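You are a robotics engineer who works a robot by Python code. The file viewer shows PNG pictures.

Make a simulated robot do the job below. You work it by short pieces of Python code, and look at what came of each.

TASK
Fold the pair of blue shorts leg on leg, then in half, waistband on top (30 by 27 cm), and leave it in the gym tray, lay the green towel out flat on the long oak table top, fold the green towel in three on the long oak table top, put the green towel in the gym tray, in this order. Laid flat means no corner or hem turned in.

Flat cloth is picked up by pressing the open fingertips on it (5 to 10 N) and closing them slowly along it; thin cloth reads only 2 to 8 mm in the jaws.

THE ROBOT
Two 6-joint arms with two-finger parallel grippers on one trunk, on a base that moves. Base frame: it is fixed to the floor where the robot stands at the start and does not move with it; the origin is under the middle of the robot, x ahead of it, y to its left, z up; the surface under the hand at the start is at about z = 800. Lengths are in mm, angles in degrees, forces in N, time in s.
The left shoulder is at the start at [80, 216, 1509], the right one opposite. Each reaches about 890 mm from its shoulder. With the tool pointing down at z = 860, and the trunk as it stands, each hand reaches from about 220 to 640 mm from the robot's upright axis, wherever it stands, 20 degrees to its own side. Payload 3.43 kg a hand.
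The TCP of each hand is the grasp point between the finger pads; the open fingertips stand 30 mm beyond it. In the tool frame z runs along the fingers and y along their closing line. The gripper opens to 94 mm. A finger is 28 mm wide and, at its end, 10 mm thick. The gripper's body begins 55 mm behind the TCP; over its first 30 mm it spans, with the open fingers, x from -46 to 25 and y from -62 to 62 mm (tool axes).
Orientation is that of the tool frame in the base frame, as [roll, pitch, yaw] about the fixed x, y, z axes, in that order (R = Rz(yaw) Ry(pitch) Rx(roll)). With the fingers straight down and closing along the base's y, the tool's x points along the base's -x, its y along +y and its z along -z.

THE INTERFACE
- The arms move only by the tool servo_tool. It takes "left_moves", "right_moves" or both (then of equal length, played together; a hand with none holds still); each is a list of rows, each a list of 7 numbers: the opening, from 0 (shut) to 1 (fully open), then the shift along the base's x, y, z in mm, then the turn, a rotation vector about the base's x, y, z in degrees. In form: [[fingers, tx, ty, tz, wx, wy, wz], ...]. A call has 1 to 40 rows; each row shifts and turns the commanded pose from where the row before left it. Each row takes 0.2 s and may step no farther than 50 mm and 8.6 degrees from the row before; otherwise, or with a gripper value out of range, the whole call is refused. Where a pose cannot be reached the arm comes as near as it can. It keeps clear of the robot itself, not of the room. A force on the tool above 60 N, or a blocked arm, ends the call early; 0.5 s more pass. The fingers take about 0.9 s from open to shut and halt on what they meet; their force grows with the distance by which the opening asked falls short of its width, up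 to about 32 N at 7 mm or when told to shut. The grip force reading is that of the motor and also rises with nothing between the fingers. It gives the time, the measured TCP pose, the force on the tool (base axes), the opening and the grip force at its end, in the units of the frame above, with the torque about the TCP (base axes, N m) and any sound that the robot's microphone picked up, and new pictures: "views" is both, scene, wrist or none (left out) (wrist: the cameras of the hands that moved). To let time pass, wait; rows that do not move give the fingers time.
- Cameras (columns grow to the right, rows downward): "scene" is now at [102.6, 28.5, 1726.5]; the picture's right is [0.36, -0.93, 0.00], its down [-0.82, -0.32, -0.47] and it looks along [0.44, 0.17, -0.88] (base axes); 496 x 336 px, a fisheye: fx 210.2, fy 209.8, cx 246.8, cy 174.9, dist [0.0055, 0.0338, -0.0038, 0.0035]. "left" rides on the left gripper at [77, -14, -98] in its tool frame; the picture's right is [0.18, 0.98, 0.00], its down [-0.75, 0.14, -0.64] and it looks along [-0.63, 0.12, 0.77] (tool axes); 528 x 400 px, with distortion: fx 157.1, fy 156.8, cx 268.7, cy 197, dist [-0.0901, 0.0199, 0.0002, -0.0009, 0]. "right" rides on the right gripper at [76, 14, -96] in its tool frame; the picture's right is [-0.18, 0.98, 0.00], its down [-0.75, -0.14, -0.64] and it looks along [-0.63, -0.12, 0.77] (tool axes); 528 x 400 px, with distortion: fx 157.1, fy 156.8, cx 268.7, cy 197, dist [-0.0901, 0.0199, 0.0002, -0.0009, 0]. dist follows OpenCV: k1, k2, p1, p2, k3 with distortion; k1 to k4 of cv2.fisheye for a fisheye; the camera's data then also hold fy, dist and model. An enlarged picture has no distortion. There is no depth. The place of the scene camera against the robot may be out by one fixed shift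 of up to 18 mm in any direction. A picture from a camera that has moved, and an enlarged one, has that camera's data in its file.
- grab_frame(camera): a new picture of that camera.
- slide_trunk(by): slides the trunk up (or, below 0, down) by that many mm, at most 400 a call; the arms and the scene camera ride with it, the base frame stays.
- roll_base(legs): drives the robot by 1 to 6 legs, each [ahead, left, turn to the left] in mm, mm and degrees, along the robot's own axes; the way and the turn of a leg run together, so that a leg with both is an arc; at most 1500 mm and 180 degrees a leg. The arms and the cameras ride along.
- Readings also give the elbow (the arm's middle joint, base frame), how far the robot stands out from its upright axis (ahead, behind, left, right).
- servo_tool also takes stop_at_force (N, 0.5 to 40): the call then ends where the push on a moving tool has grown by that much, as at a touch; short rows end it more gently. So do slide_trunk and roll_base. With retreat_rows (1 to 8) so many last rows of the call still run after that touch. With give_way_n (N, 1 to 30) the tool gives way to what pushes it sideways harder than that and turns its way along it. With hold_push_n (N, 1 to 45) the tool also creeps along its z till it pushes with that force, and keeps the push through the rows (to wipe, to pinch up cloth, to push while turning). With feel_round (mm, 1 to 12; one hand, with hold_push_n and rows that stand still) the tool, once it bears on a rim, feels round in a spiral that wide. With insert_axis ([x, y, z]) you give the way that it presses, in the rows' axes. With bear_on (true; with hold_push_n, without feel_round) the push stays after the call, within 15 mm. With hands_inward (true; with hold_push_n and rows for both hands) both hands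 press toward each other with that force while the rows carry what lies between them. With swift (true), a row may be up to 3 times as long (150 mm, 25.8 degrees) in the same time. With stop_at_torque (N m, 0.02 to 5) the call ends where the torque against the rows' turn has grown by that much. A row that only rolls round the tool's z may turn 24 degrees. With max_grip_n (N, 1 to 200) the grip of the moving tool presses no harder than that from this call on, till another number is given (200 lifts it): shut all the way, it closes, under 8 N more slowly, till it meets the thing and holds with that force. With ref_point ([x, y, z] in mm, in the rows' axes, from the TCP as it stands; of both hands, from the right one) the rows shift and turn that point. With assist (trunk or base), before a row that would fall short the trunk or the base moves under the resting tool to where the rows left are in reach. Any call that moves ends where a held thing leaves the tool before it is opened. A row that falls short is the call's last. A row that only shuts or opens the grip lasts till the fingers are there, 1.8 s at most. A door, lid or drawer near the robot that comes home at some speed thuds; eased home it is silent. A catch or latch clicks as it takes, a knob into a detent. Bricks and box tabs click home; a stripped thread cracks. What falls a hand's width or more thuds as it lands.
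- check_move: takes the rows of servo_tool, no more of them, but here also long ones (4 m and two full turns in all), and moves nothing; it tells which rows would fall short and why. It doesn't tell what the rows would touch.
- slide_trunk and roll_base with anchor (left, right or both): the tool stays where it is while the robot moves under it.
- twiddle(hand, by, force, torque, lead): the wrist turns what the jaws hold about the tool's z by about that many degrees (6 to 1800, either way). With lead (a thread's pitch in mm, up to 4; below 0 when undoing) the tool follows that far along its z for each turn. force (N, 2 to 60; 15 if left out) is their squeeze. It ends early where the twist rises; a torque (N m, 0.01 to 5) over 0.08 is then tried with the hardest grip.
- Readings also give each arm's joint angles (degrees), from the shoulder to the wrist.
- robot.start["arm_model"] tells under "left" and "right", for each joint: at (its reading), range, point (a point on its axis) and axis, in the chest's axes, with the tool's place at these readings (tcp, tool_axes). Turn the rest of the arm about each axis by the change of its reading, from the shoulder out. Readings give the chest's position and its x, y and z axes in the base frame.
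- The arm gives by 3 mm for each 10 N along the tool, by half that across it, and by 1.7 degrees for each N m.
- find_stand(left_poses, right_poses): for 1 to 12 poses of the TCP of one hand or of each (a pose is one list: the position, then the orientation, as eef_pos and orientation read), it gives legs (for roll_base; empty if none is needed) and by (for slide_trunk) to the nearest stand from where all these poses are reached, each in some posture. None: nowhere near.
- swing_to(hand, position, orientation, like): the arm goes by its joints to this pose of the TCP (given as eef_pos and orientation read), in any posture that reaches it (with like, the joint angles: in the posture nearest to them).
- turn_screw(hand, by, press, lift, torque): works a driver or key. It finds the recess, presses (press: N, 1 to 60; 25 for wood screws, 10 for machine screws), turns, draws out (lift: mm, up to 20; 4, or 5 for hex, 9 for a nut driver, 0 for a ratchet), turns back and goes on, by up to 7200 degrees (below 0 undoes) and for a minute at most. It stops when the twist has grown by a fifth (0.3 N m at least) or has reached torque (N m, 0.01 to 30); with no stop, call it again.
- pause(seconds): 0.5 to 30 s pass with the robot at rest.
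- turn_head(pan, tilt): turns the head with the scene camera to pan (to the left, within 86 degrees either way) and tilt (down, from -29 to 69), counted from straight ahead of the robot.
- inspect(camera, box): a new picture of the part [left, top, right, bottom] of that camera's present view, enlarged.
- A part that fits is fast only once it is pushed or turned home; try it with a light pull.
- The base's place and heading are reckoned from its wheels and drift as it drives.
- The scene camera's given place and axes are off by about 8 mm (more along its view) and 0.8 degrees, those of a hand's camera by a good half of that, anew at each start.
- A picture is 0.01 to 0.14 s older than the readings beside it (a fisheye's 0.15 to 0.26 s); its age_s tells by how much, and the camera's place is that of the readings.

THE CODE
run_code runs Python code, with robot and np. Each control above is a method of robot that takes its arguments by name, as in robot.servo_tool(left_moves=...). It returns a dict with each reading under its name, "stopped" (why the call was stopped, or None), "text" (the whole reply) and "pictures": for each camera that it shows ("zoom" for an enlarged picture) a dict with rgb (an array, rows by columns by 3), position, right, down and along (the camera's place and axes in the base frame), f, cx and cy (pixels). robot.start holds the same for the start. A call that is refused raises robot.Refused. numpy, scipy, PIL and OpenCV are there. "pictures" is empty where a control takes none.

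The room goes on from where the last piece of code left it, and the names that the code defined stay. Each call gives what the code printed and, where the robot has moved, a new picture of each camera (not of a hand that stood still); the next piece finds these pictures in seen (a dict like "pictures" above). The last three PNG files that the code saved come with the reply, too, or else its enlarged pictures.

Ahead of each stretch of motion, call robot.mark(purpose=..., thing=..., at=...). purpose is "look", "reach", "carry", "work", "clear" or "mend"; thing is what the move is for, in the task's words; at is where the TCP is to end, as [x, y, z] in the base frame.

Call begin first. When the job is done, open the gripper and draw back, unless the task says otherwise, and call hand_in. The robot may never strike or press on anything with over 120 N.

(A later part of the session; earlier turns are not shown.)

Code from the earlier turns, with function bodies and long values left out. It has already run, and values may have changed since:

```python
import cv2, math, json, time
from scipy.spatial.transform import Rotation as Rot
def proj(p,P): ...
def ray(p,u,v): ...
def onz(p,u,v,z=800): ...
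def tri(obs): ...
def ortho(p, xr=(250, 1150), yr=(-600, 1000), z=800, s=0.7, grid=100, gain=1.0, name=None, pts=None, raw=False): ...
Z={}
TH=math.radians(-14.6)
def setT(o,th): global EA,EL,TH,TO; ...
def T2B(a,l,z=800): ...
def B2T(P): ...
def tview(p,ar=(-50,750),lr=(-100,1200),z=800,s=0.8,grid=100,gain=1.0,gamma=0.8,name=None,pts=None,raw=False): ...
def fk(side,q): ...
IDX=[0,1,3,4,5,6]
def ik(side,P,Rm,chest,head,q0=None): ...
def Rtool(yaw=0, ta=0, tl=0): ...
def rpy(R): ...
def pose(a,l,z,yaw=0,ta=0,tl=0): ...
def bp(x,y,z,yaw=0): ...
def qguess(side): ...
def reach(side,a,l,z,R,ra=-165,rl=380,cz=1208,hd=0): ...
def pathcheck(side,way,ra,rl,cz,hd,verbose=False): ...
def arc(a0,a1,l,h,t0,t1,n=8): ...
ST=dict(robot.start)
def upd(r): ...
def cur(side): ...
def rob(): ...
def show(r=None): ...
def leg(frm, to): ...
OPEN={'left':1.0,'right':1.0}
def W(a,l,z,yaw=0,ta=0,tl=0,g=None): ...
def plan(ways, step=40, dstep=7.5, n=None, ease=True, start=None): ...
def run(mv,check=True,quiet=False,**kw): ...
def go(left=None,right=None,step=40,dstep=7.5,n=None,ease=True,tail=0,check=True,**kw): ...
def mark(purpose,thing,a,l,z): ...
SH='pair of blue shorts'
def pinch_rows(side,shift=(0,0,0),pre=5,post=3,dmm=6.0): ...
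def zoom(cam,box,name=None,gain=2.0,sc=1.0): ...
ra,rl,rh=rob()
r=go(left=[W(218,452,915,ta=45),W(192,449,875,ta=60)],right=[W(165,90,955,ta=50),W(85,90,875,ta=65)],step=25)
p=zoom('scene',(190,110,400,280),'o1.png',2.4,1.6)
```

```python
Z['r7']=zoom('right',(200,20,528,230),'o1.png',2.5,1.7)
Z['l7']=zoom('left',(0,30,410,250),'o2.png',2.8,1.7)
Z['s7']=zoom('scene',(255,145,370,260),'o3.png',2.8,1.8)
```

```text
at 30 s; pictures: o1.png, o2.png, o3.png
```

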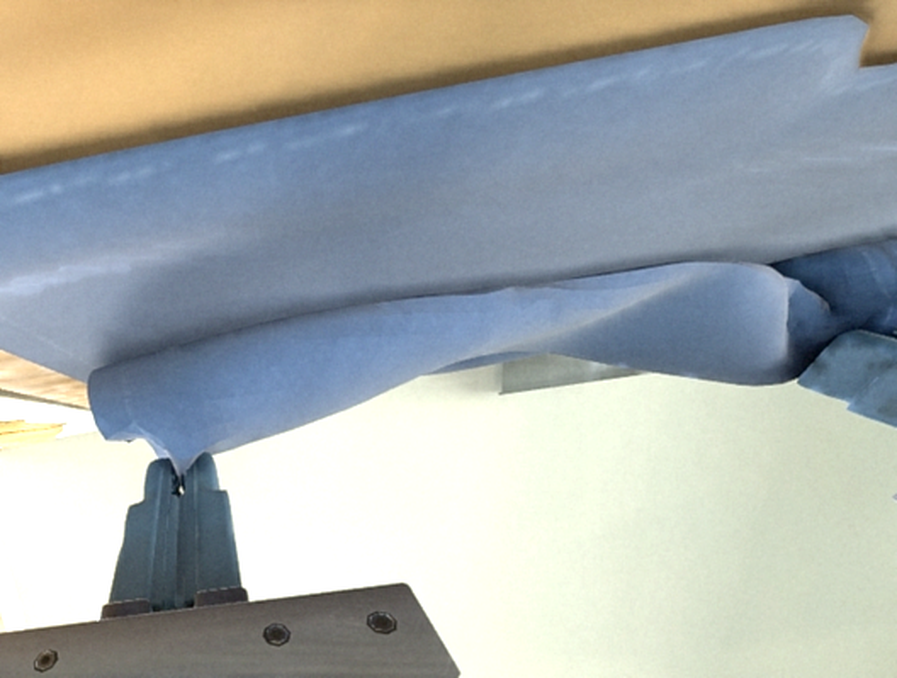

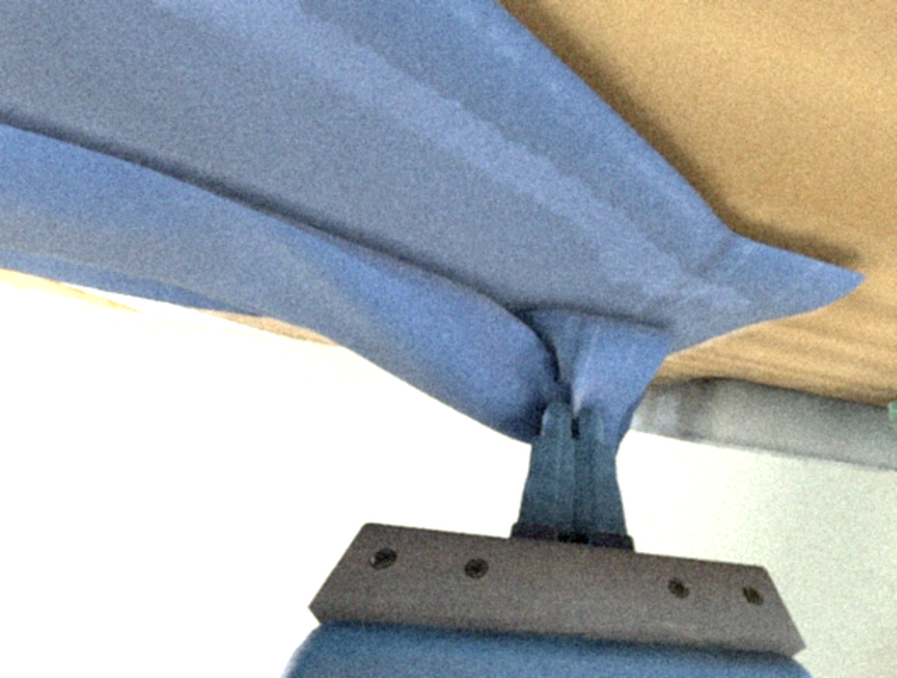

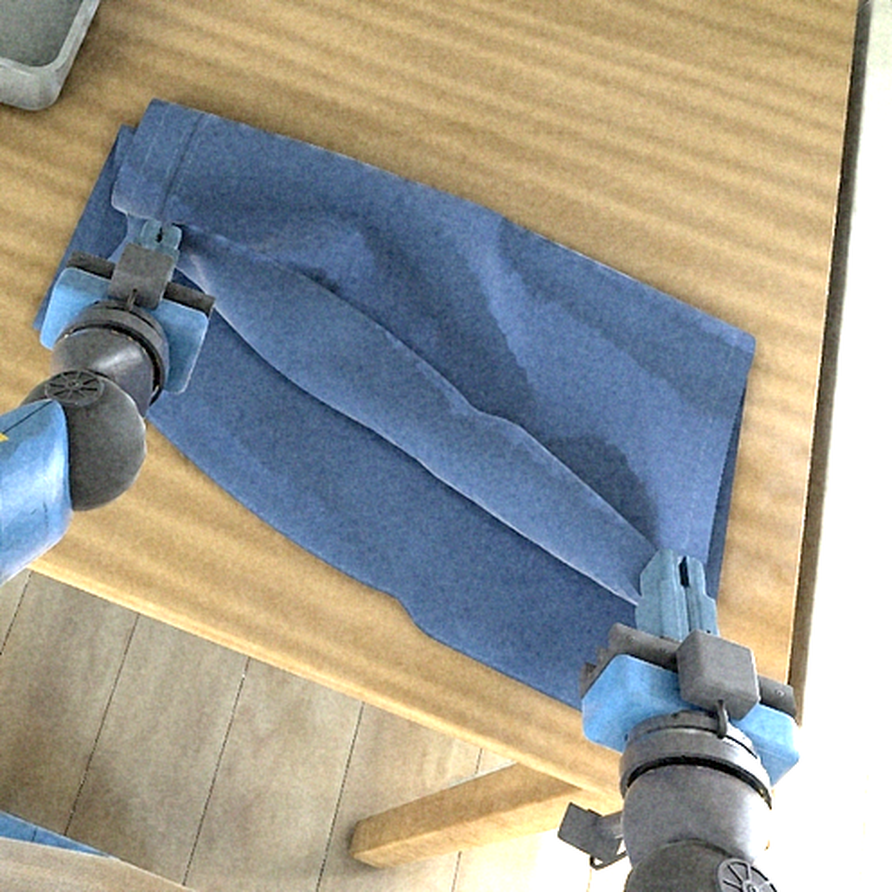

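```python
def pc(side,way,verbose=True):
    ra,rl,rh=rob(); ch=T2B(ra,rl,ST['chest position'][2]); q=np.array(ST[side+'_joint angles'])
    for w in way:
        q,e,pts=ik(side,w[0],w[1],ch,math.degrees(TH)+rh,q)
        cam=w[0]+w[1]@np.array([77,0,-98.])
        print('   ',side,np.round(B2T(w[0])),'err %.0f'%e,np.round(q[IDX]),'elbow',np.round(B2T(pts[3])),'cam',np.round(B2T(cam)))
Lw=[W(188,449,900,ta=75),W(186,447,925,ta=90)]; Rw=[W(70,90,905,ta=82),W(60,92,935,ta=98)]
pc('left',Lw);pc('right',Rw)
print(robot.check_move(**plan(dict(left=Lw,right=Rw),step=20,dstep=6))['text'])
```

```text
left [188. 449. 900.] err 0 [ -31.   -1.   67. -102.  -30.  112.] elbow [-248.  588. 1115.] cam [ 73. 449. 851.]
    left [186. 447. 925.] err 0 [ -32.    1.   59. -129.  -43.  138.] elbow [-237.  581. 1117.] cam [ 88. 447. 848.]
    right [ 70.  90. 905.] err 0 [  32.  -21.   81.  121.  -37. -132.] elbow [-351.  222. 1127.] cam [-38.  90. 842.]
    right [ 60.  92. 935.] err 0 [  33.  -19.   73.  139.  -54. -147.] elbow [-340.  218. 1124.] cam [-26.  92. 845.]
right hand would fall short: row 1, 2, 3, 4, 5, 6, 7 (row 1: the arm would meet the robot's body; short by 5.0 mm and 3.0 degrees; no clear posture reaches the last pose from here; it does with the base 100.0 mm ahead and 0.0 to the left; it does with the tool turned by [2.0, -1.0, -15.0] degrees about the base axes; with assist the robot looks for a place from which the rows are in reach)
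at 30 s; pictures: scene
```

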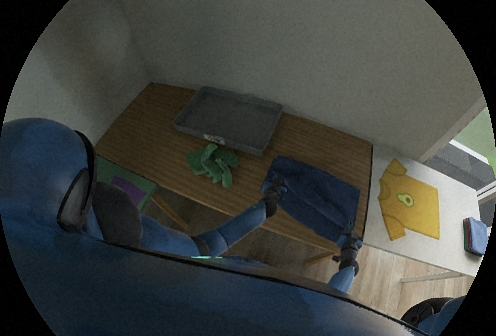

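```python
def Wz(a,l,z,rz=0,yaw=0,ta=0,tl=0,g=None):
    return (T2B(a,l,z),Rot.from_euler('z',rz,degrees=True).as_matrix()@Rtool(yaw,ta,tl),g)
Lw=[W(190,449,885,ta=66),W(188,449,902,ta=77),W(186,447,925,ta=90)]
Rw=[Wz(80,92,888,-12,ta=70),Wz(70,96,908,-18,ta=83),Wz(60,100,935,-20,ta=98)]
pc('right',Rw)
r=go(left=Lw,right=Rw,step=20,dstep=6.5)
Z['s7']=zoom('scene',(255,145,370,260),'o3.png',2.8,1.8)
tview([Z['s7']],lr=(-50,650),ar=(-50,450),s=1.2,gain=2.6,grid=50,name='o2.png')
```

```text
right [ 80.  92. 888.] err 0 [  15.  -23.   87.  162.   -6. -163.] elbow [-370.  197. 1129.] cam [-36. 117. 849.]
    right [ 70.  96. 908.] err 24 [  19.  -24.   83.  164.  -23. -165.] elbow [-374.  207. 1131.] cam [-31. 129. 844.]
    right [ 60. 100. 935.] err 36 [  23.  -22.   76.  164.  -44. -168.] elbow [-364.  211. 1129.] cam [-21. 130. 845.]
NOT RUN: right hand would fall short: row 4, 5, 6, 7 (row 4: joint 4 at its end (1 is at the shoulder); short by 6.0 mm and 4.0 degrees; another posture of the arm reaches the last pose; with assist the robot looks for a place from which the rows are in reach)
Traceback (most recent call last):
  File "code23", line 7, in <module>
    r=go(left=Lw,right=Rw,step=20,dstep=6.5)
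  File "code12", line 55, in go
    return run(mv,check,**kw)
  File "code12", line 42, in run
    print('NOT RUN:',c['text']); raise RuntimeError('falls short')
                                 ^^^^^^^^^^^^^^^^^^^^^^^^^^^^^^^^^
RuntimeError: falls short
at 30 s; pictures: scene
```

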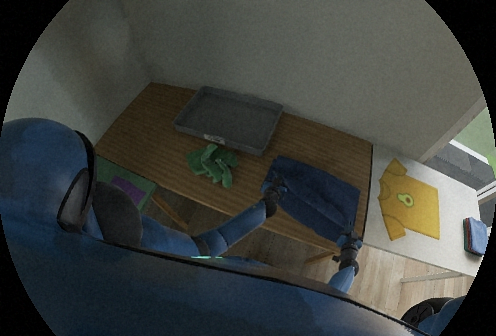

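```python
for rz in (-4,-6,-8,-10):
  for (a,z,ta) in ((60,935,95),(75,945,95)):
    Rw=[Wz(85+(a-85)*.3,92,875+(z-875)*.3,rz*.8,ta=72),Wz(85+(a-85)*.65,95,875+(z-875)*.65,rz,ta=83),Wz(a,98,z,rz,ta=ta)]
    print(rz,a,robot.check_move(**plan(dict(right=Rw),step=20,dstep=6))['text'][:130])
```

```text
-4 60 right hand would fall short: row 1, 2, 3, 4, 5, 6, 7 (row 1: the arm would meet the robot's body; short by 7.0 mm and 3.0 degrees;
-4 75 right hand would fall short: row 1, 2, 3, 4, 5, 6, 7 (row 1: the arm would meet the robot's body; short by 7.0 mm and 3.0 degrees;
-6 60 right hand would fall short: row 1, 2, 3, 4, 5, 6, 7 (row 1: the arm would meet the robot's body; short by 6.0 mm and 3.0 degrees;
-6 75 right hand would fall short: row 1, 2, 3, 4, 5, 6, 7 (row 1: the arm would meet the robot's body; short by 6.0 mm and 2.0 degrees;
-8 60 every row is in reach
-8 75 every row is in reach
-10 60 right hand would fall short: row 6 (row 6: joint 4 at its end (1 is at the shoulder); short by 5.0 mm and 3.0 degrees; another pos
-10 75 right hand would fall short: row 6 (row 6: joint 4 at its end (1 is at the shoulder); short by 12.0 mm and 6.0 degrees; another po
at 30 s; pictures: scene
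```

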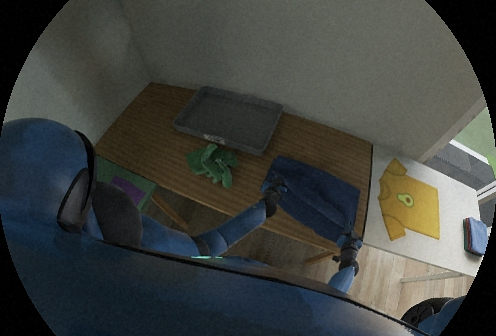

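```python
rz=-8;a,z,ta=72,930,95
Rw=[Wz(85+(a-85)*.3,92,875+(z-875)*.3,rz*.8,ta=72),Wz(85+(a-85)*.65,95,875+(z-875)*.65,rz,ta=83),Wz(a,98,z,rz,ta=ta)]
Lw=[W(189,449,887,ta=68),W(187,447,902,ta=79),W(185,445,918,ta=90)]
r=go(left=Lw,right=Rw,step=20,dstep=6)
Z['s7']=zoom('scene',(255,145,370,260),'o3.png',2.8,1.8)
tview([Z['s7']],lr=(-50,650),ar=(-50,450),s=1.2,gain=2.6,grid=50,name='o2.png')
```

```text
stopped: None | t 31.8
  left T [185.5 445.2 918. ] z [ 1. -0. -0.] y [-0.  1. -0.] F [-0.7, 1.7, 2.1] w 2.6 g 32.3 q [ -33.    2.   56. -130.  -44.  139.]
  right T [ 72.8  98.5 930.8] z [ 0.99 -0.13  0.09] y [ 0.13  0.99 -0.  ] F [-2.0, 5.5, 2.9] w 3.5 g 31.8 q [  19.  -20.   75.  164.  -42. -167.]
  robot T [-350.3  386.7    0.7] chest 1478.1
at 32 s; pictures: scene, right, left, o3.png, o2.png
```

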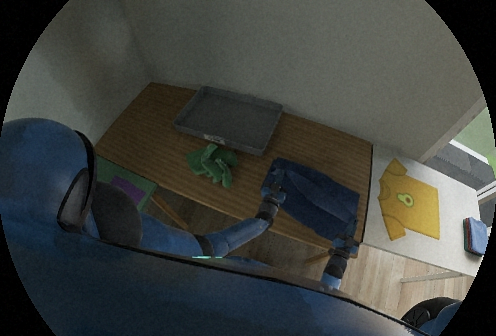

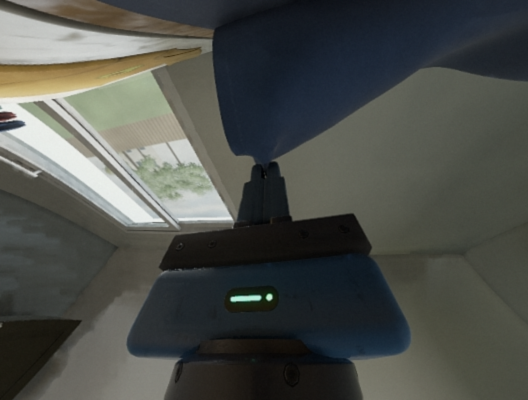

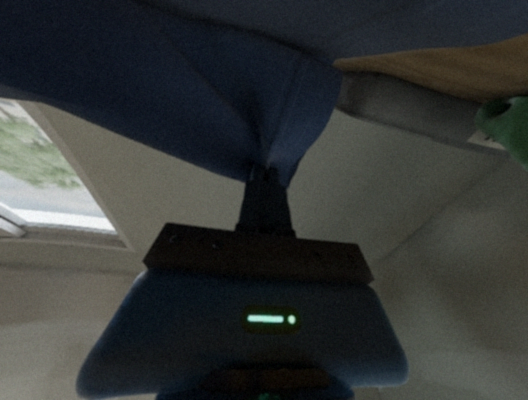

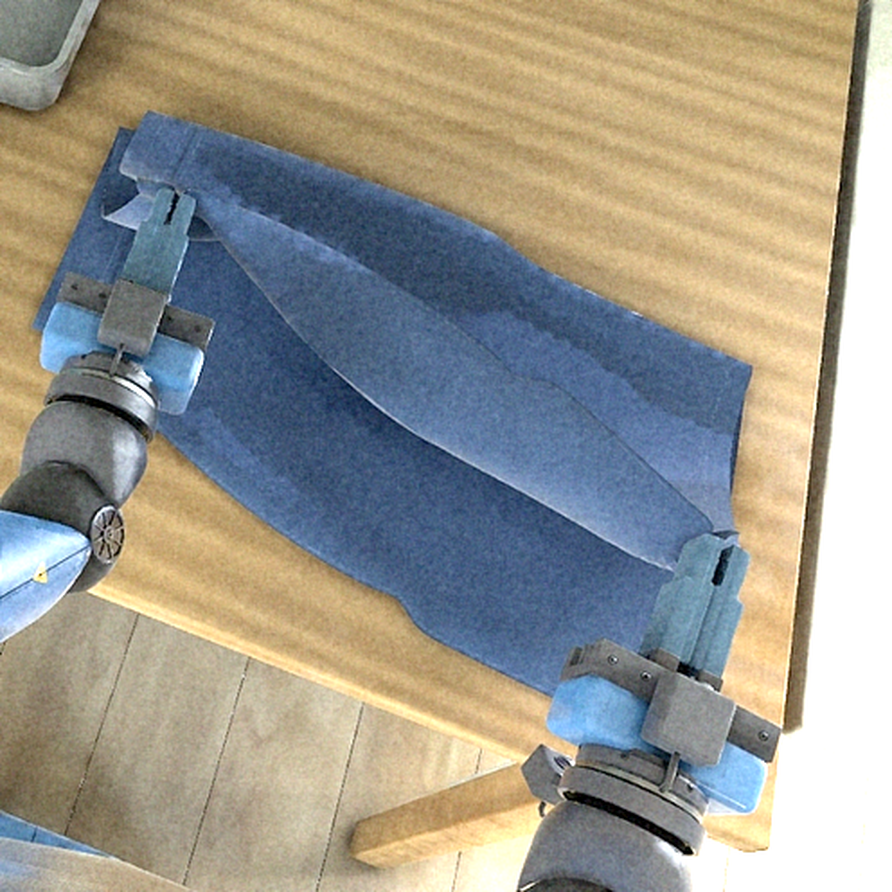

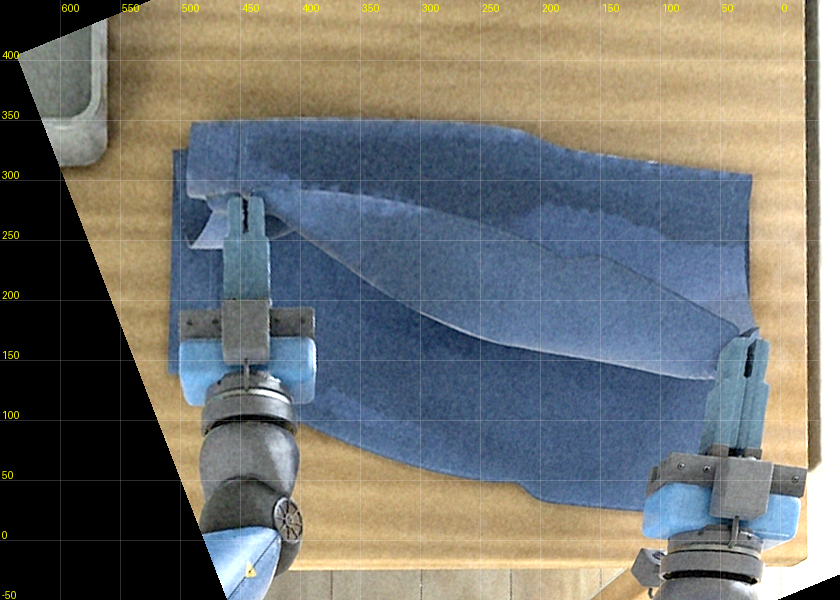

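```python
Rw=[Wz(68,96,895,-8,ta=80),Wz(66,93,865,-9,ta=66),Wz(62,90,845,-10,ta=55)]
Lw=[W(178,447,888,ta=76),W(170,449,863,ta=62),W(163,451,846,ta=50)]
pc('right',Rw);pc('left',Lw)
r=go(left=Lw,right=Rw,step=20,dstep=6.5)
Z['s7']=zoom('scene',(255,145,370,260),'o3.png',2.8,1.8)
tview([Z['s7']],lr=(-50,650),ar=(-50,450),s=1.2,gain=2.6,grid=50,name='o2.png')
```

```text
right [ 68.  96. 895.] err 0 [  20.  -23.   81.  152.  -24. -156.] elbow [-368.  207. 1130.] cam [-41. 111. 836.]
    right [ 66.  93. 865.] err 0 [  19.  -23.   85.  113.   -9. -117.] elbow [-369.  206. 1130.] cam [-53. 112. 835.]
    right [ 62.  90. 845.] err 0 [ 18. -22.  87.  31. -12. -35.] elbow [-364.  203. 1128.] cam [-61. 112. 838.]
    left [178. 447. 888.] err 0 [ -32.   -1.   64. -108.  -32.  119.] elbow [-247.  587. 1115.] cam [ 64. 447. 837.]
    left [170. 449. 863.] err 0 [-31.  -2.  69. -72. -28.  86.] elbow [-252.  590. 1115.] cam [ 47. 449. 841.]
    left [163. 451. 846.] err 0 [-29.  -1.  72. -43. -32.  58.] elbow [-248.  589. 1115.] cam [ 38. 451. 850.]
stopped: None | t 35.2
  left T [163.4 451.3 846. ] z [ 0.77  0.   -0.64] y [-0.  1.  0.] F [0.2, 1.7, 3.3] w 2.6 g 31.7 q [-29.  -1.  72. -43. -33.  58.]
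  right T [ 61.3  90.9 844.9] z [ 0.8  -0.15 -0.58] y [ 0.18  0.98 -0.  ] F [-0.9, 3.6, 2.2] w 3.5 g 32.2 q [ 18. -22.  88.  28. -12. -32.]
  robot T [-350.3  386.7    0.7] chest 1478.1
at 35 s; pictures: scene, right, left, o3.png, o2.png
```

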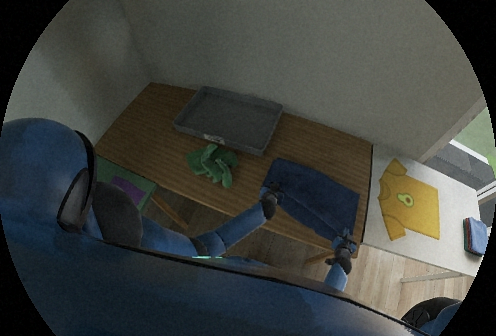

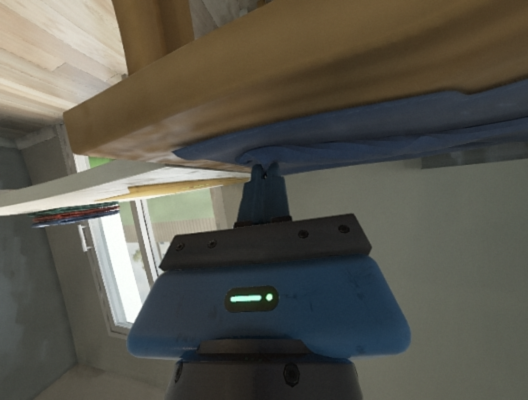

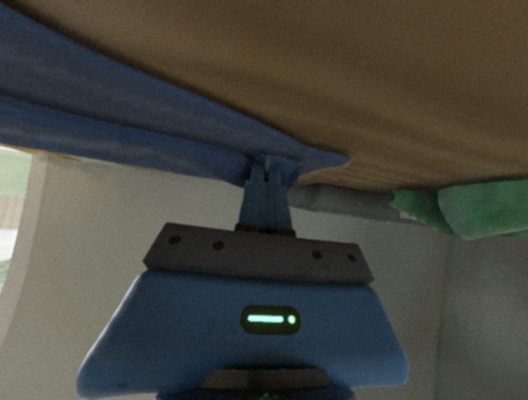

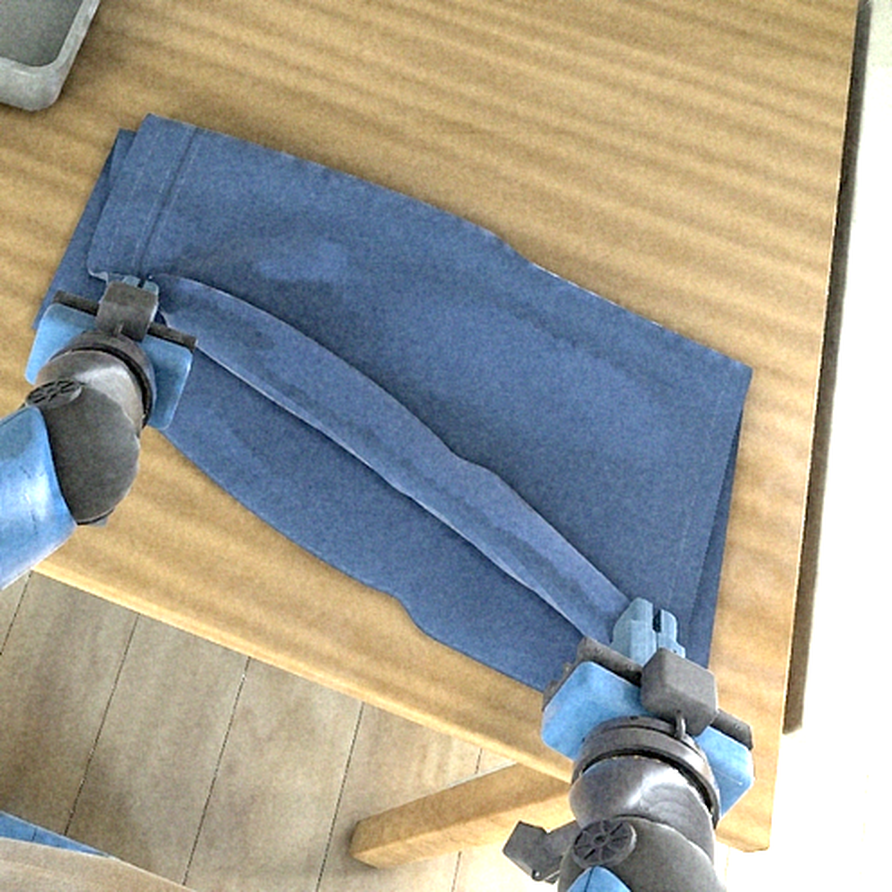

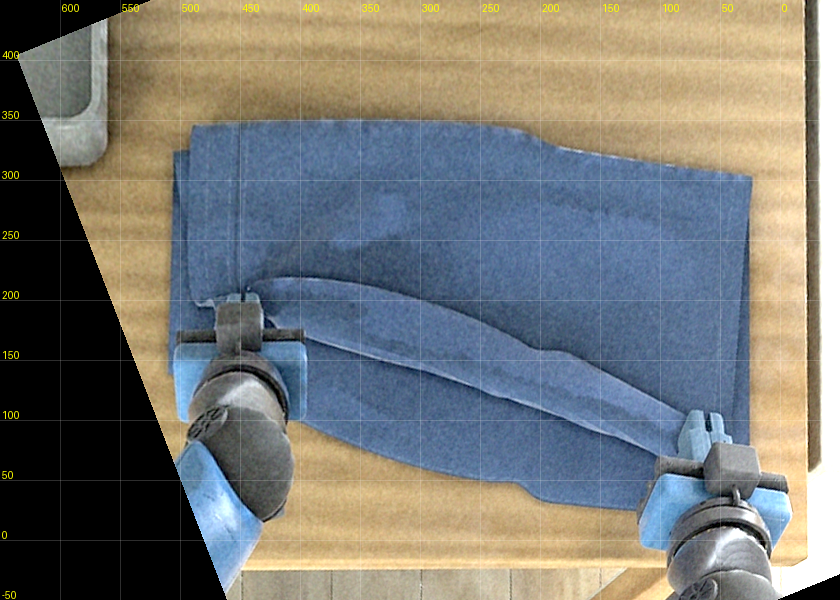

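```python
mark('clear',SH,-20,65,930)
Lw=[W(160,461,846,ta=50,g=0),W(155,476,850,ta=50,g=0.6),W(140,480,862,ta=50,g=0.6),W(85,485,935,ta=42)]
Rw=[Wz(59,83,845,-10,ta=55,g=0),Wz(54,68,849,-10,ta=55,g=0.6),Wz(42,66,860,-10,ta=52,g=0.6),Wz(10,62,935,-10,ta=35)]
pc('right',Rw)
mv=plan(dict(left=Lw[:1],right=Rw[:1]),n=2)
m2=plan(dict(left=Lw[1:2],right=Rw[1:2]),n=4,ease=False,start=dict(left=Lw[0][:2],right=Rw[0][:2]))
OPEN.update(left=.6,right=.6)
m3=plan(dict(left=Lw[2:],right=Rw[2:]),step=25,start=dict(left=Lw[1][:2],right=Rw[1][:2]))
for k in mv: mv[k]+=m2[k]+m3[k]
r=run(mv)
Z['s7']=zoom('scene',(255,145,370,260),'o3.png',2.8,1.8)
tview([Z['s7']],lr=(-50,650),ar=(-50,450),s=1.2,gain=2.6,grid=50,name='o2.png')
```

```text
right [ 59.  83. 845.] err 0 [ 21. -22.  87.  38. -14. -43.] elbow [-363.  207. 1128.] cam [-64. 105. 838.]
    right [ 54.  68. 849.] err 0 [ 26. -22.  88.  47. -18. -54.] elbow [-360.  216. 1128.] cam [-69.  90. 842.]
    right [ 42.  66. 860.] err 0 [ 28. -24.  94.  37. -23. -46.] elbow [-370.  224. 1132.] cam [-81.  88. 860.]
    right [ 10.  62. 935.] err 0 [ 30. -27. 117.  13. -57. -23.] elbow [-384.  236. 1139.] cam [-107.   83.  971.]
NOT RUN: right hand would fall short: row 5, 6, 7, 8, 9, 10, 11, 12 (row 5: the arm would meet the robot's body; short by 4.0 mm and 0.0 degrees; no clear posture reaches the last pose from here; it does with the base -71.0 mm ahead and 71.0 to the left; it does with the tool turned by [-11.0, 5.0, -9.0] degrees about the base axes; with assist the robot looks for a place from which the rows are in reach)
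Traceback (most recent call last):
  File "code27", line 11, in <module>
    r=run(mv)
  File "code12", line 42, in run
    print('NOT RUN:',c['text']); raise RuntimeError('falls short')
                                 ^^^^^^^^^^^^^^^^^^^^^^^^^^^^^^^^^
RuntimeError: falls short
at 35 s; pictures: scene
```

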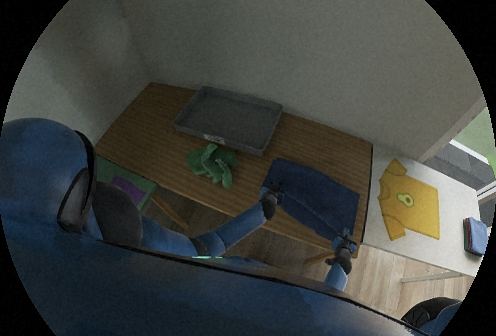

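```python
OPEN.update(left=0,right=0)
Rw=[Wz(60,83,845,-13,ta=53,g=0),Wz(58,68,850,-17,ta=48,g=0.6),Wz(45,68,866,-19,ta=40,g=0.6),Wz(15,75,940,-15,ta=15)]
pc('right',Rw)
mv=plan(dict(left=Lw[:1],right=Rw[:1]),n=2)
m2=plan(dict(left=Lw[1:2],right=Rw[1:2]),n=4,ease=False,start=dict(left=Lw[0][:2],right=Rw[0][:2]))
OPEN.update(left=.6,right=.6)
m3=plan(dict(left=Lw[2:],right=Rw[2:]),step=25,start=dict(left=Lw[1][:2],right=Rw[1][:2]))
for k in mv: mv[k]+=m2[k]+m3[k]
r=run(mv)
Z['s7']=zoom('scene',(255,145,370,260),'o3.png',2.8,1.8)
tview([Z['s7']],lr=(-50,650),ar=(-50,450),s=1.2,gain=2.6,grid=50,name='o2.png')
```

```text
right [ 60.  83. 845.] err 0 [ 18. -22.  89.  14. -14. -16.] elbow [-364.  202. 1128.] cam [-61. 111. 842.]
    right [ 58.  68. 850.] err 0 [ 19. -21.  92.   2. -23.  -3.] elbow [-361.  202. 1127.] cam [-61. 104. 858.]
    right [ 45.  68. 866.] err 0 [ 19. -22. 100.  -1. -37.   2.] elbow [-367.  204. 1129.] cam [-70. 108. 892.]
    right [ 15.  75. 940.] err 0 [ 20. -17. 117.   1. -85.  -5.] elbow [-337.  197. 1121.] cam [ -81.  101. 1015.]
stopped: None | t 38.6
  left T [ 84.4 485.2 934.9] z [ 0.67 -0.   -0.74] y [ 0.  1. -0.] F [0.0, 0.8, 2.4] w 56.1 g 0.1 q [-29. -16. 107. -23. -54.  35.]
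  right T [ 15.7  74.5 939.9] z [ 0.25 -0.07 -0.97] y [0.26 0.96 0.  ] F [-0.3, 0.9, 0.5] w 56.8 g 0.1 q [ 21. -17. 117.   1. -85.  -4.]
  robot T [-350.4  386.7    0.7] chest 1478.1
at 39 s; pictures: scene, right, left, o3.png, o2.png
```

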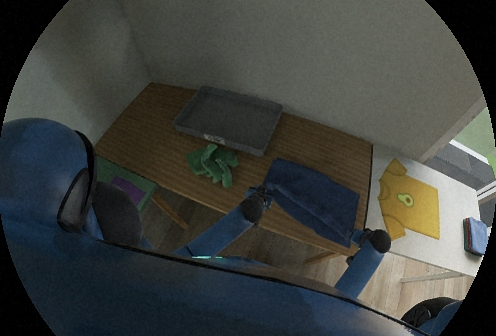

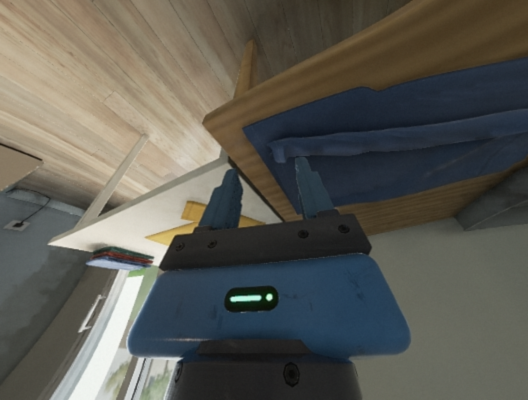

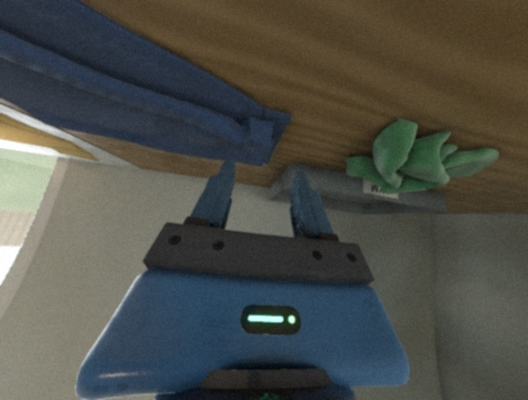

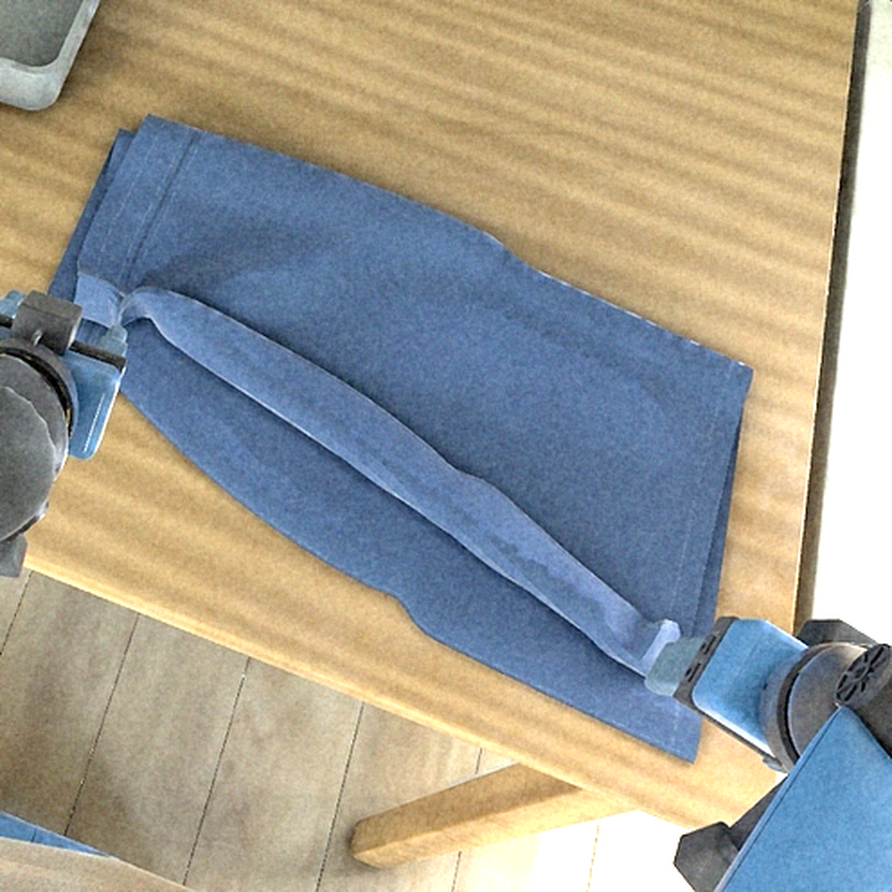

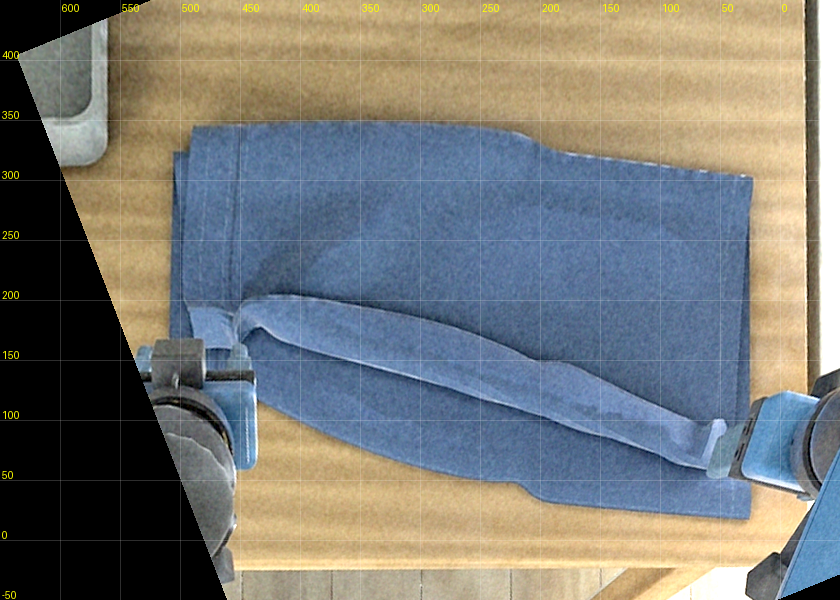

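```python
Z['r8']=zoom('right',(235,70,460,200),'o1.png',2.8,1.9)
Z['l8']=zoom('left',(90,50,310,190),'o2.png',3.2,1.9)
Z['r9']=zoom('right',(250,115,330,180),'o3.png',2.8,1.5)
```

```text
at 39 s; pictures: o1.png, o2.png, o3.png
```

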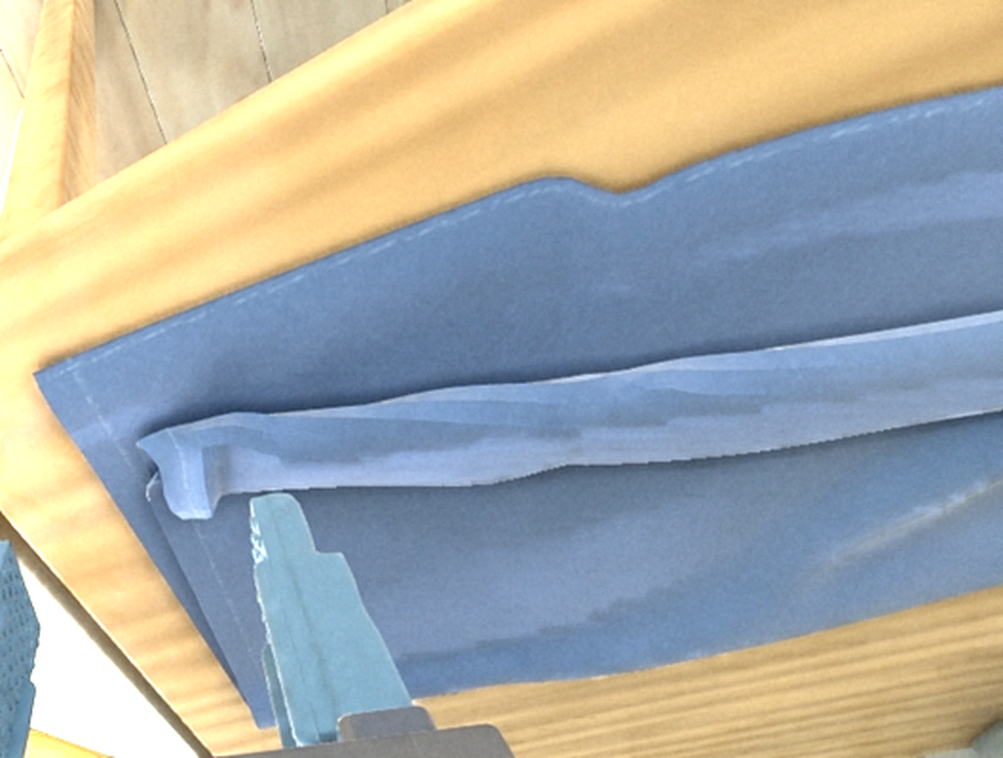

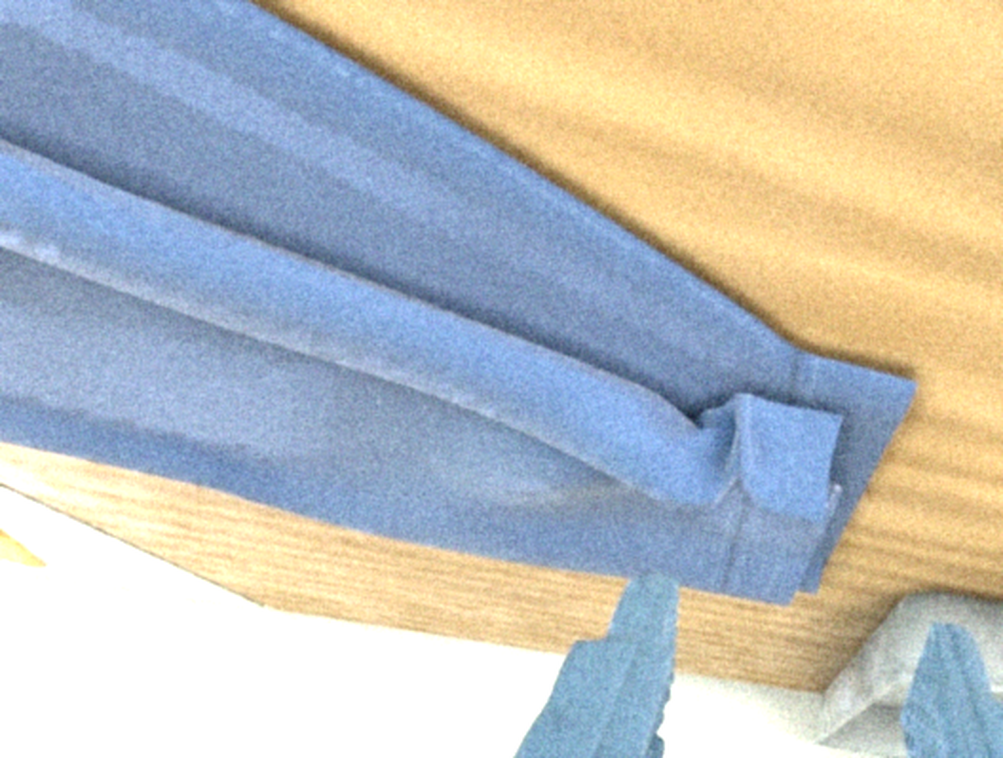

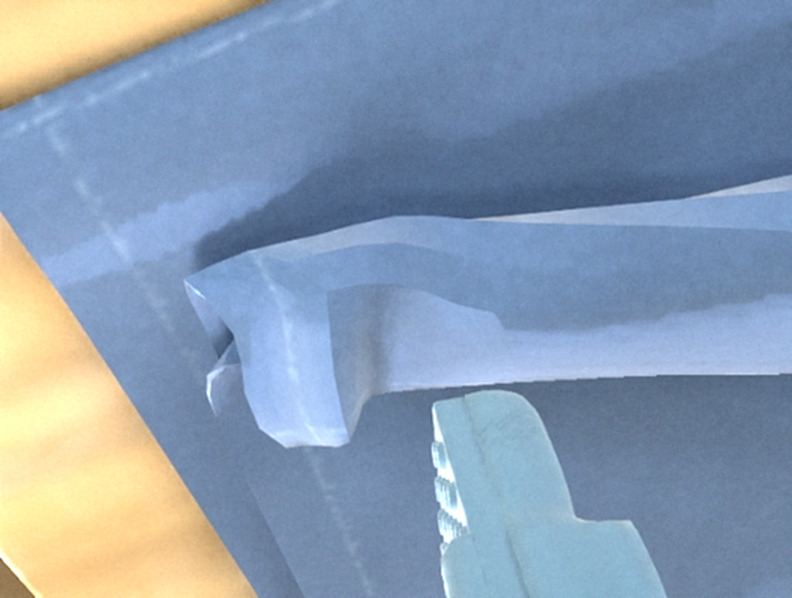

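```python
def pT(p,u,v,z=803,sc=1): return np.round(B2T(onz(p,u/sc,v/sc,z)),1)
print('bottom hem corner',pT(Z['r8'],35,374,803,1.9),pT(Z['s7'],695,762,803,1.8))
print('bottom notch',pT(Z['r8'],622,206,803,1.9),pT(Z['s7'],398,598,803,1.8))
print('bottom waist corner',pT(Z['l8'],914,381,803,1.9))
print('far hem corner',pT(Z['r8'],258,728,808,1.9),pT(Z['s7'],752,368,808,1.8))
print('waist fold',pT(Z['l8'],795,603,815,1.9),pT(Z['s7'],148,115,815,1.8),pT(Z['l8'],817,592,805,1.9),pT(Z['s7'],119,129,805,1.8))
for z in (808,816,824,832,840):
    print(z,'lip notch',pT(Z['r8'],480,485,z,1.9),pT(Z['s7'],492,485,z,1.8),'| in',pT(Z['r8'],565,465,z,1.9),pT(Z['s7'],462,470,z,1.8),'| waist tip',pT(Z['l8'],841,413,z,1.9),pT(Z['l8'],745,394,z,1.9),pT(Z['s7'],110,328,z,1.8))
tview([Z['r8']],lr=(0,350),ar=(0,350),z=812,s=2.2,gain=2.6,grid=25,name='o1.png')
tview([Z['l8']],lr=(200,550),ar=(0,350),z=812,s=2.2,gain=3,grid=25,name='o2.png')
```

```text
bottom hem corner [ 24.8  36.5 803. ] [ 17.6  26.1 803. ]
bottom notch [ 59.6 219.1 803. ] [ 46.9 219.5 803. ]
bottom waist corner [157.3 512.1 803. ]
far hem corner [305.2  30.4 808. ] [297.5  26.8 808. ]
waist fold [364.5 493.9 815. ] [333.2 486.9 815. ] [365.1 507.1 805. ] [319.  504.5 805. ]
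808 lip notch [148.5 175.6 808. ] [143.6 179.4 808. ] | in [154.  207.8 808. ] [146.3 200.4 808. ] | waist tip [174.7 490.5 808. ] [175.  455.9 808. ] [155.5 456.1 808. ]
816 lip notch [139.8 173.3 816. ] [140.1 181.5 816. ] | in [145.1 204.2 816. ] [142.8 202.4 816. ] | waist tip [163.1 489.5 816. ] [163.3 456.7 816. ] [151.9 455.7 816. ]
824 lip notch [131.2 170.9 824. ] [136.5 183.7 824. ] | in [136.2 200.5 824. ] [139.2 204.3 824. ] | waist tip [151.4 488.4 824. ] [151.7 457.6 824. ] [148.2 455.4 824. ]
832 lip notch [122.5 168.5 832. ] [133.  185.8 832. ] | in [127.3 196.9 832. ] [135.7 206.3 832. ] | waist tip [139.8 487.4 832. ] [140.  458.4 832. ] [144.6 455.  832. ]
840 lip notch [113.8 166.1 840. ] [129.4 188.  840. ] | in [118.4 193.3 840. ] [132.1 208.2 840. ] | waist tip [128.2 486.4 840. ] [128.4 459.3 840. ] [140.9 454.7 840. ]
at 39 s; pictures: o1.png, o2.png
```

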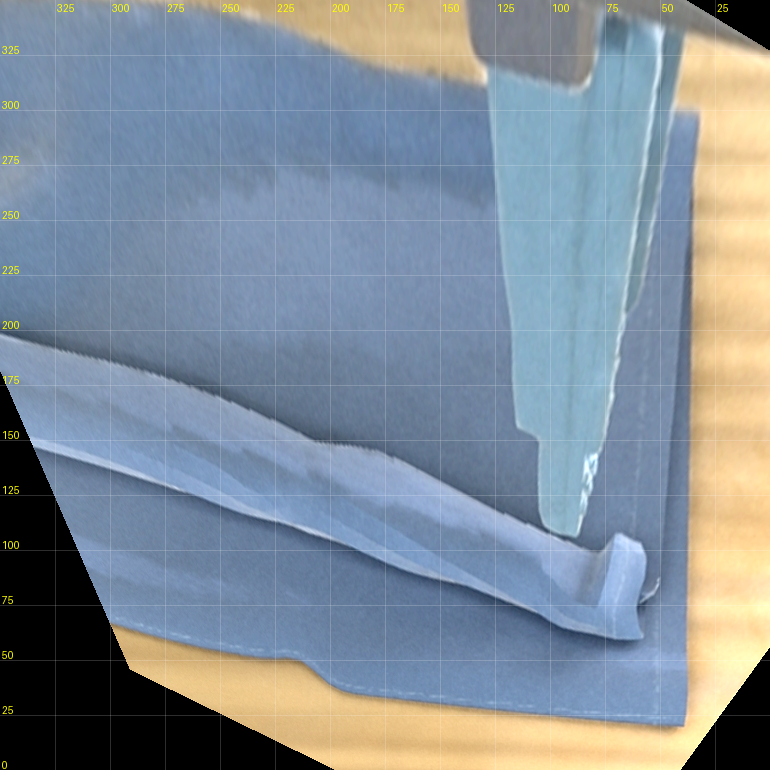

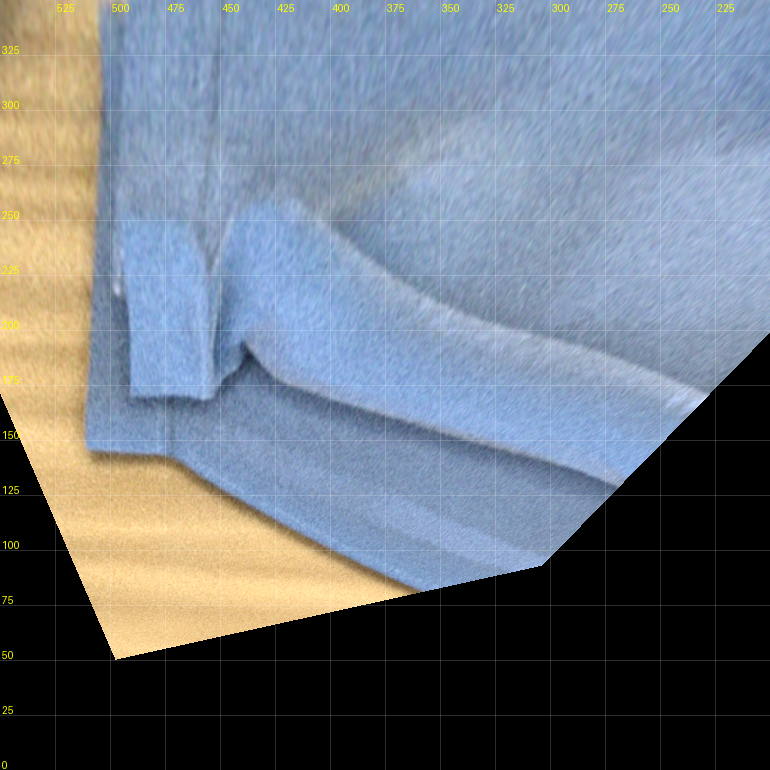

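```python
mark('mend',SH,242,409,837)
r=go(left=[W(205,425,905,yaw=-10,ta=12,g=1),W(242,409,842,yaw=-14,g=1)],right=[W(120,128,905,yaw=-20,ta=4,g=1),W(150,141,842,yaw=-22,g=1)],step=35)
still=lambda s,n:[[OPEN[s],0,0,0,0,0,0] for _ in range(n)]
r=run(dict(left_moves=still('left',6),right_moves=still('right',6)),check=False,hold_push_n=5)
```

```text
NOT RUN: left hand would fall short: row 8 (row 8: the arm is stretched; short by 15.0 mm and 2.0 degrees; the last pose is in reach with the trunk moved by -150.0 mm; with assist the robot looks for a place from which the rows are in reach)
Traceback (most recent call last):
  File "code31", line 3, in <module>
    r=go(left=[W(205,425,905,yaw=-10,ta=12,g=1),W(242,409,842,yaw=-14,g=1)],right=[W(120,128,905,yaw=-20,ta=4,g=1),W(150,141,842,yaw=-22,g=1)],step=35)
  File "code12", line 55, in go
    return run(mv,check,**kw)
  File "code12", line 42, in run
    print('NOT RUN:',c['text']); raise RuntimeError('falls short')
                                 ^^^^^^^^^^^^^^^^^^^^^^^^^^^^^^^^^
RuntimeError: falls short
at 39 s; pictures: scene
```

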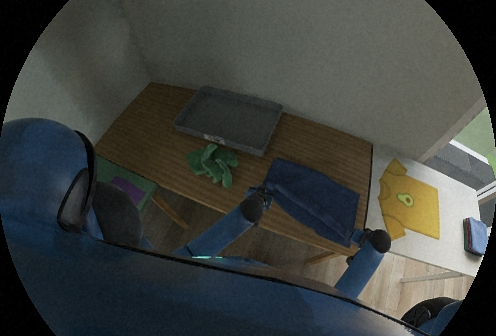

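```python
mark('mend',SH,242,409,837)
r=go(left=[W(242,409,944,yaw=-14,g=1)],right=[W(150,141,944,yaw=-22,g=1)],step=35,quiet=True)
r=robot.slide_trunk(by=-100); show(r)
still=lambda s,n:[[OPEN[s],0,0,0,0,0,0] for _ in range(n)]
r=run(dict(left_moves=still('left',8),right_moves=still('right',8)),check=False,hold_push_n=5)
```

```text
stopped: None | t 42.5
  left T [242.3 408.6 844.2] z [ 0.  0. -1.] y [0.24 0.97 0.  ] F [-2.5, 1.4, 0.0] w 92.0 g 0.1 q [-22.  35.  52.  -0. -87.   7.]
  right T [150.1 140.8 844.8] z [-0. -0. -1.] y [ 0.37  0.93 -0.  ] F [-0.1, 1.3, 0.8] w 91.5 g 0.0 q [   5.   10.   90.    0. -100.   18.]
  robot T [-350.3  386.7    0.7] chest 1380.4
stopped: None | t 44.5
  left T [242.5 408.7 836.2] z [ 0.    0.01 -1.  ] y [0.24 0.97 0.01] F [-2.6, 1.9, 2.9] w 92.0 g 0.0 q [-22.  35.  50.  -0. -85.   7.]
  right T [149.6 141.  835.8] z [-0. -0. -1.] y [ 0.37  0.93 -0.  ] F [-0.3, 0.7, 3.5] w 91.5 g 0.1 q [  5.  10.  88.   0. -99.  18.]
  robot T [-350.4  386.7    0.7] chest 1380.4
at 44 s; pictures: scene, right, left
```

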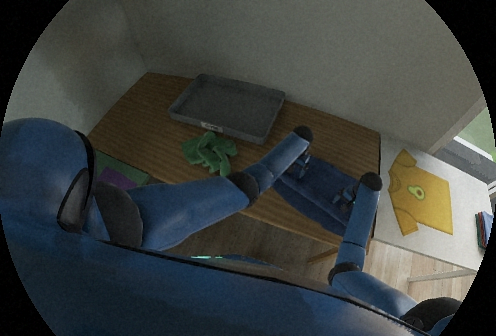

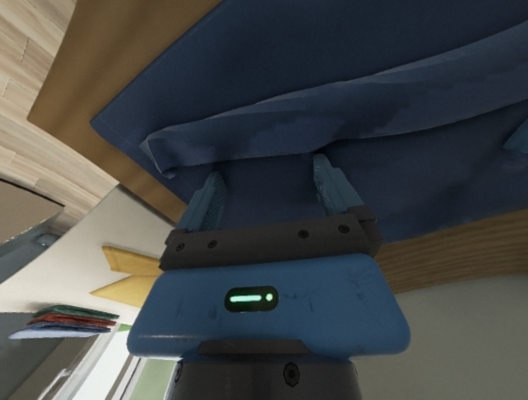

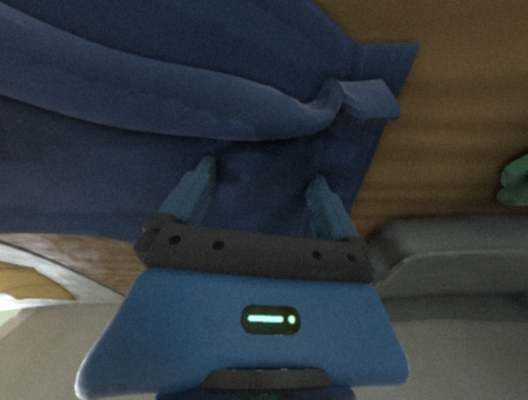

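```python
mark('mend',SH,105,432,838)
def stroke(d,n,dz=0,sides=('left','right')):
    mv={}
    for s in sides:
        dd=d[s] if isinstance(d,dict) else d
        v=(dd[0]*EA+dd[1]*EL)/n
        mv[s+'_moves']=([[OPEN[s],0,0,float(dz),0,0,0]] if dz else [])+[[OPEN[s],float(v[0]),float(v[1]),0,0,0,0] for _ in range(n)]
    return mv
r=run(stroke((-72,12),6,1.5))
Z['s7']=zoom('scene',(260,135,385,250),'o3.png',2.8,1.8)
```

```text
stopped: None | t 46.4
  left T [170.1 421.  837.3] z [ 0.  0. -1.] y [0.24 0.97 0.01] F [0.4, 0.6, 1.1] w 92.0 g 0.1 q [-23.  20.  74.  -0. -94.   8.]
  right T [ 77.1 153.1 837.1] z [-0. -0. -1.] y [ 0.37  0.93 -0.  ] F [0.1, 0.3, 0.8] w 91.5 g 0.0 q [   4.   -1.  102.    0. -101.   19.]
  robot T [-350.4  386.8    0.7] chest 1380.4
at 47 s; pictures: scene, right, left, o3.png
```

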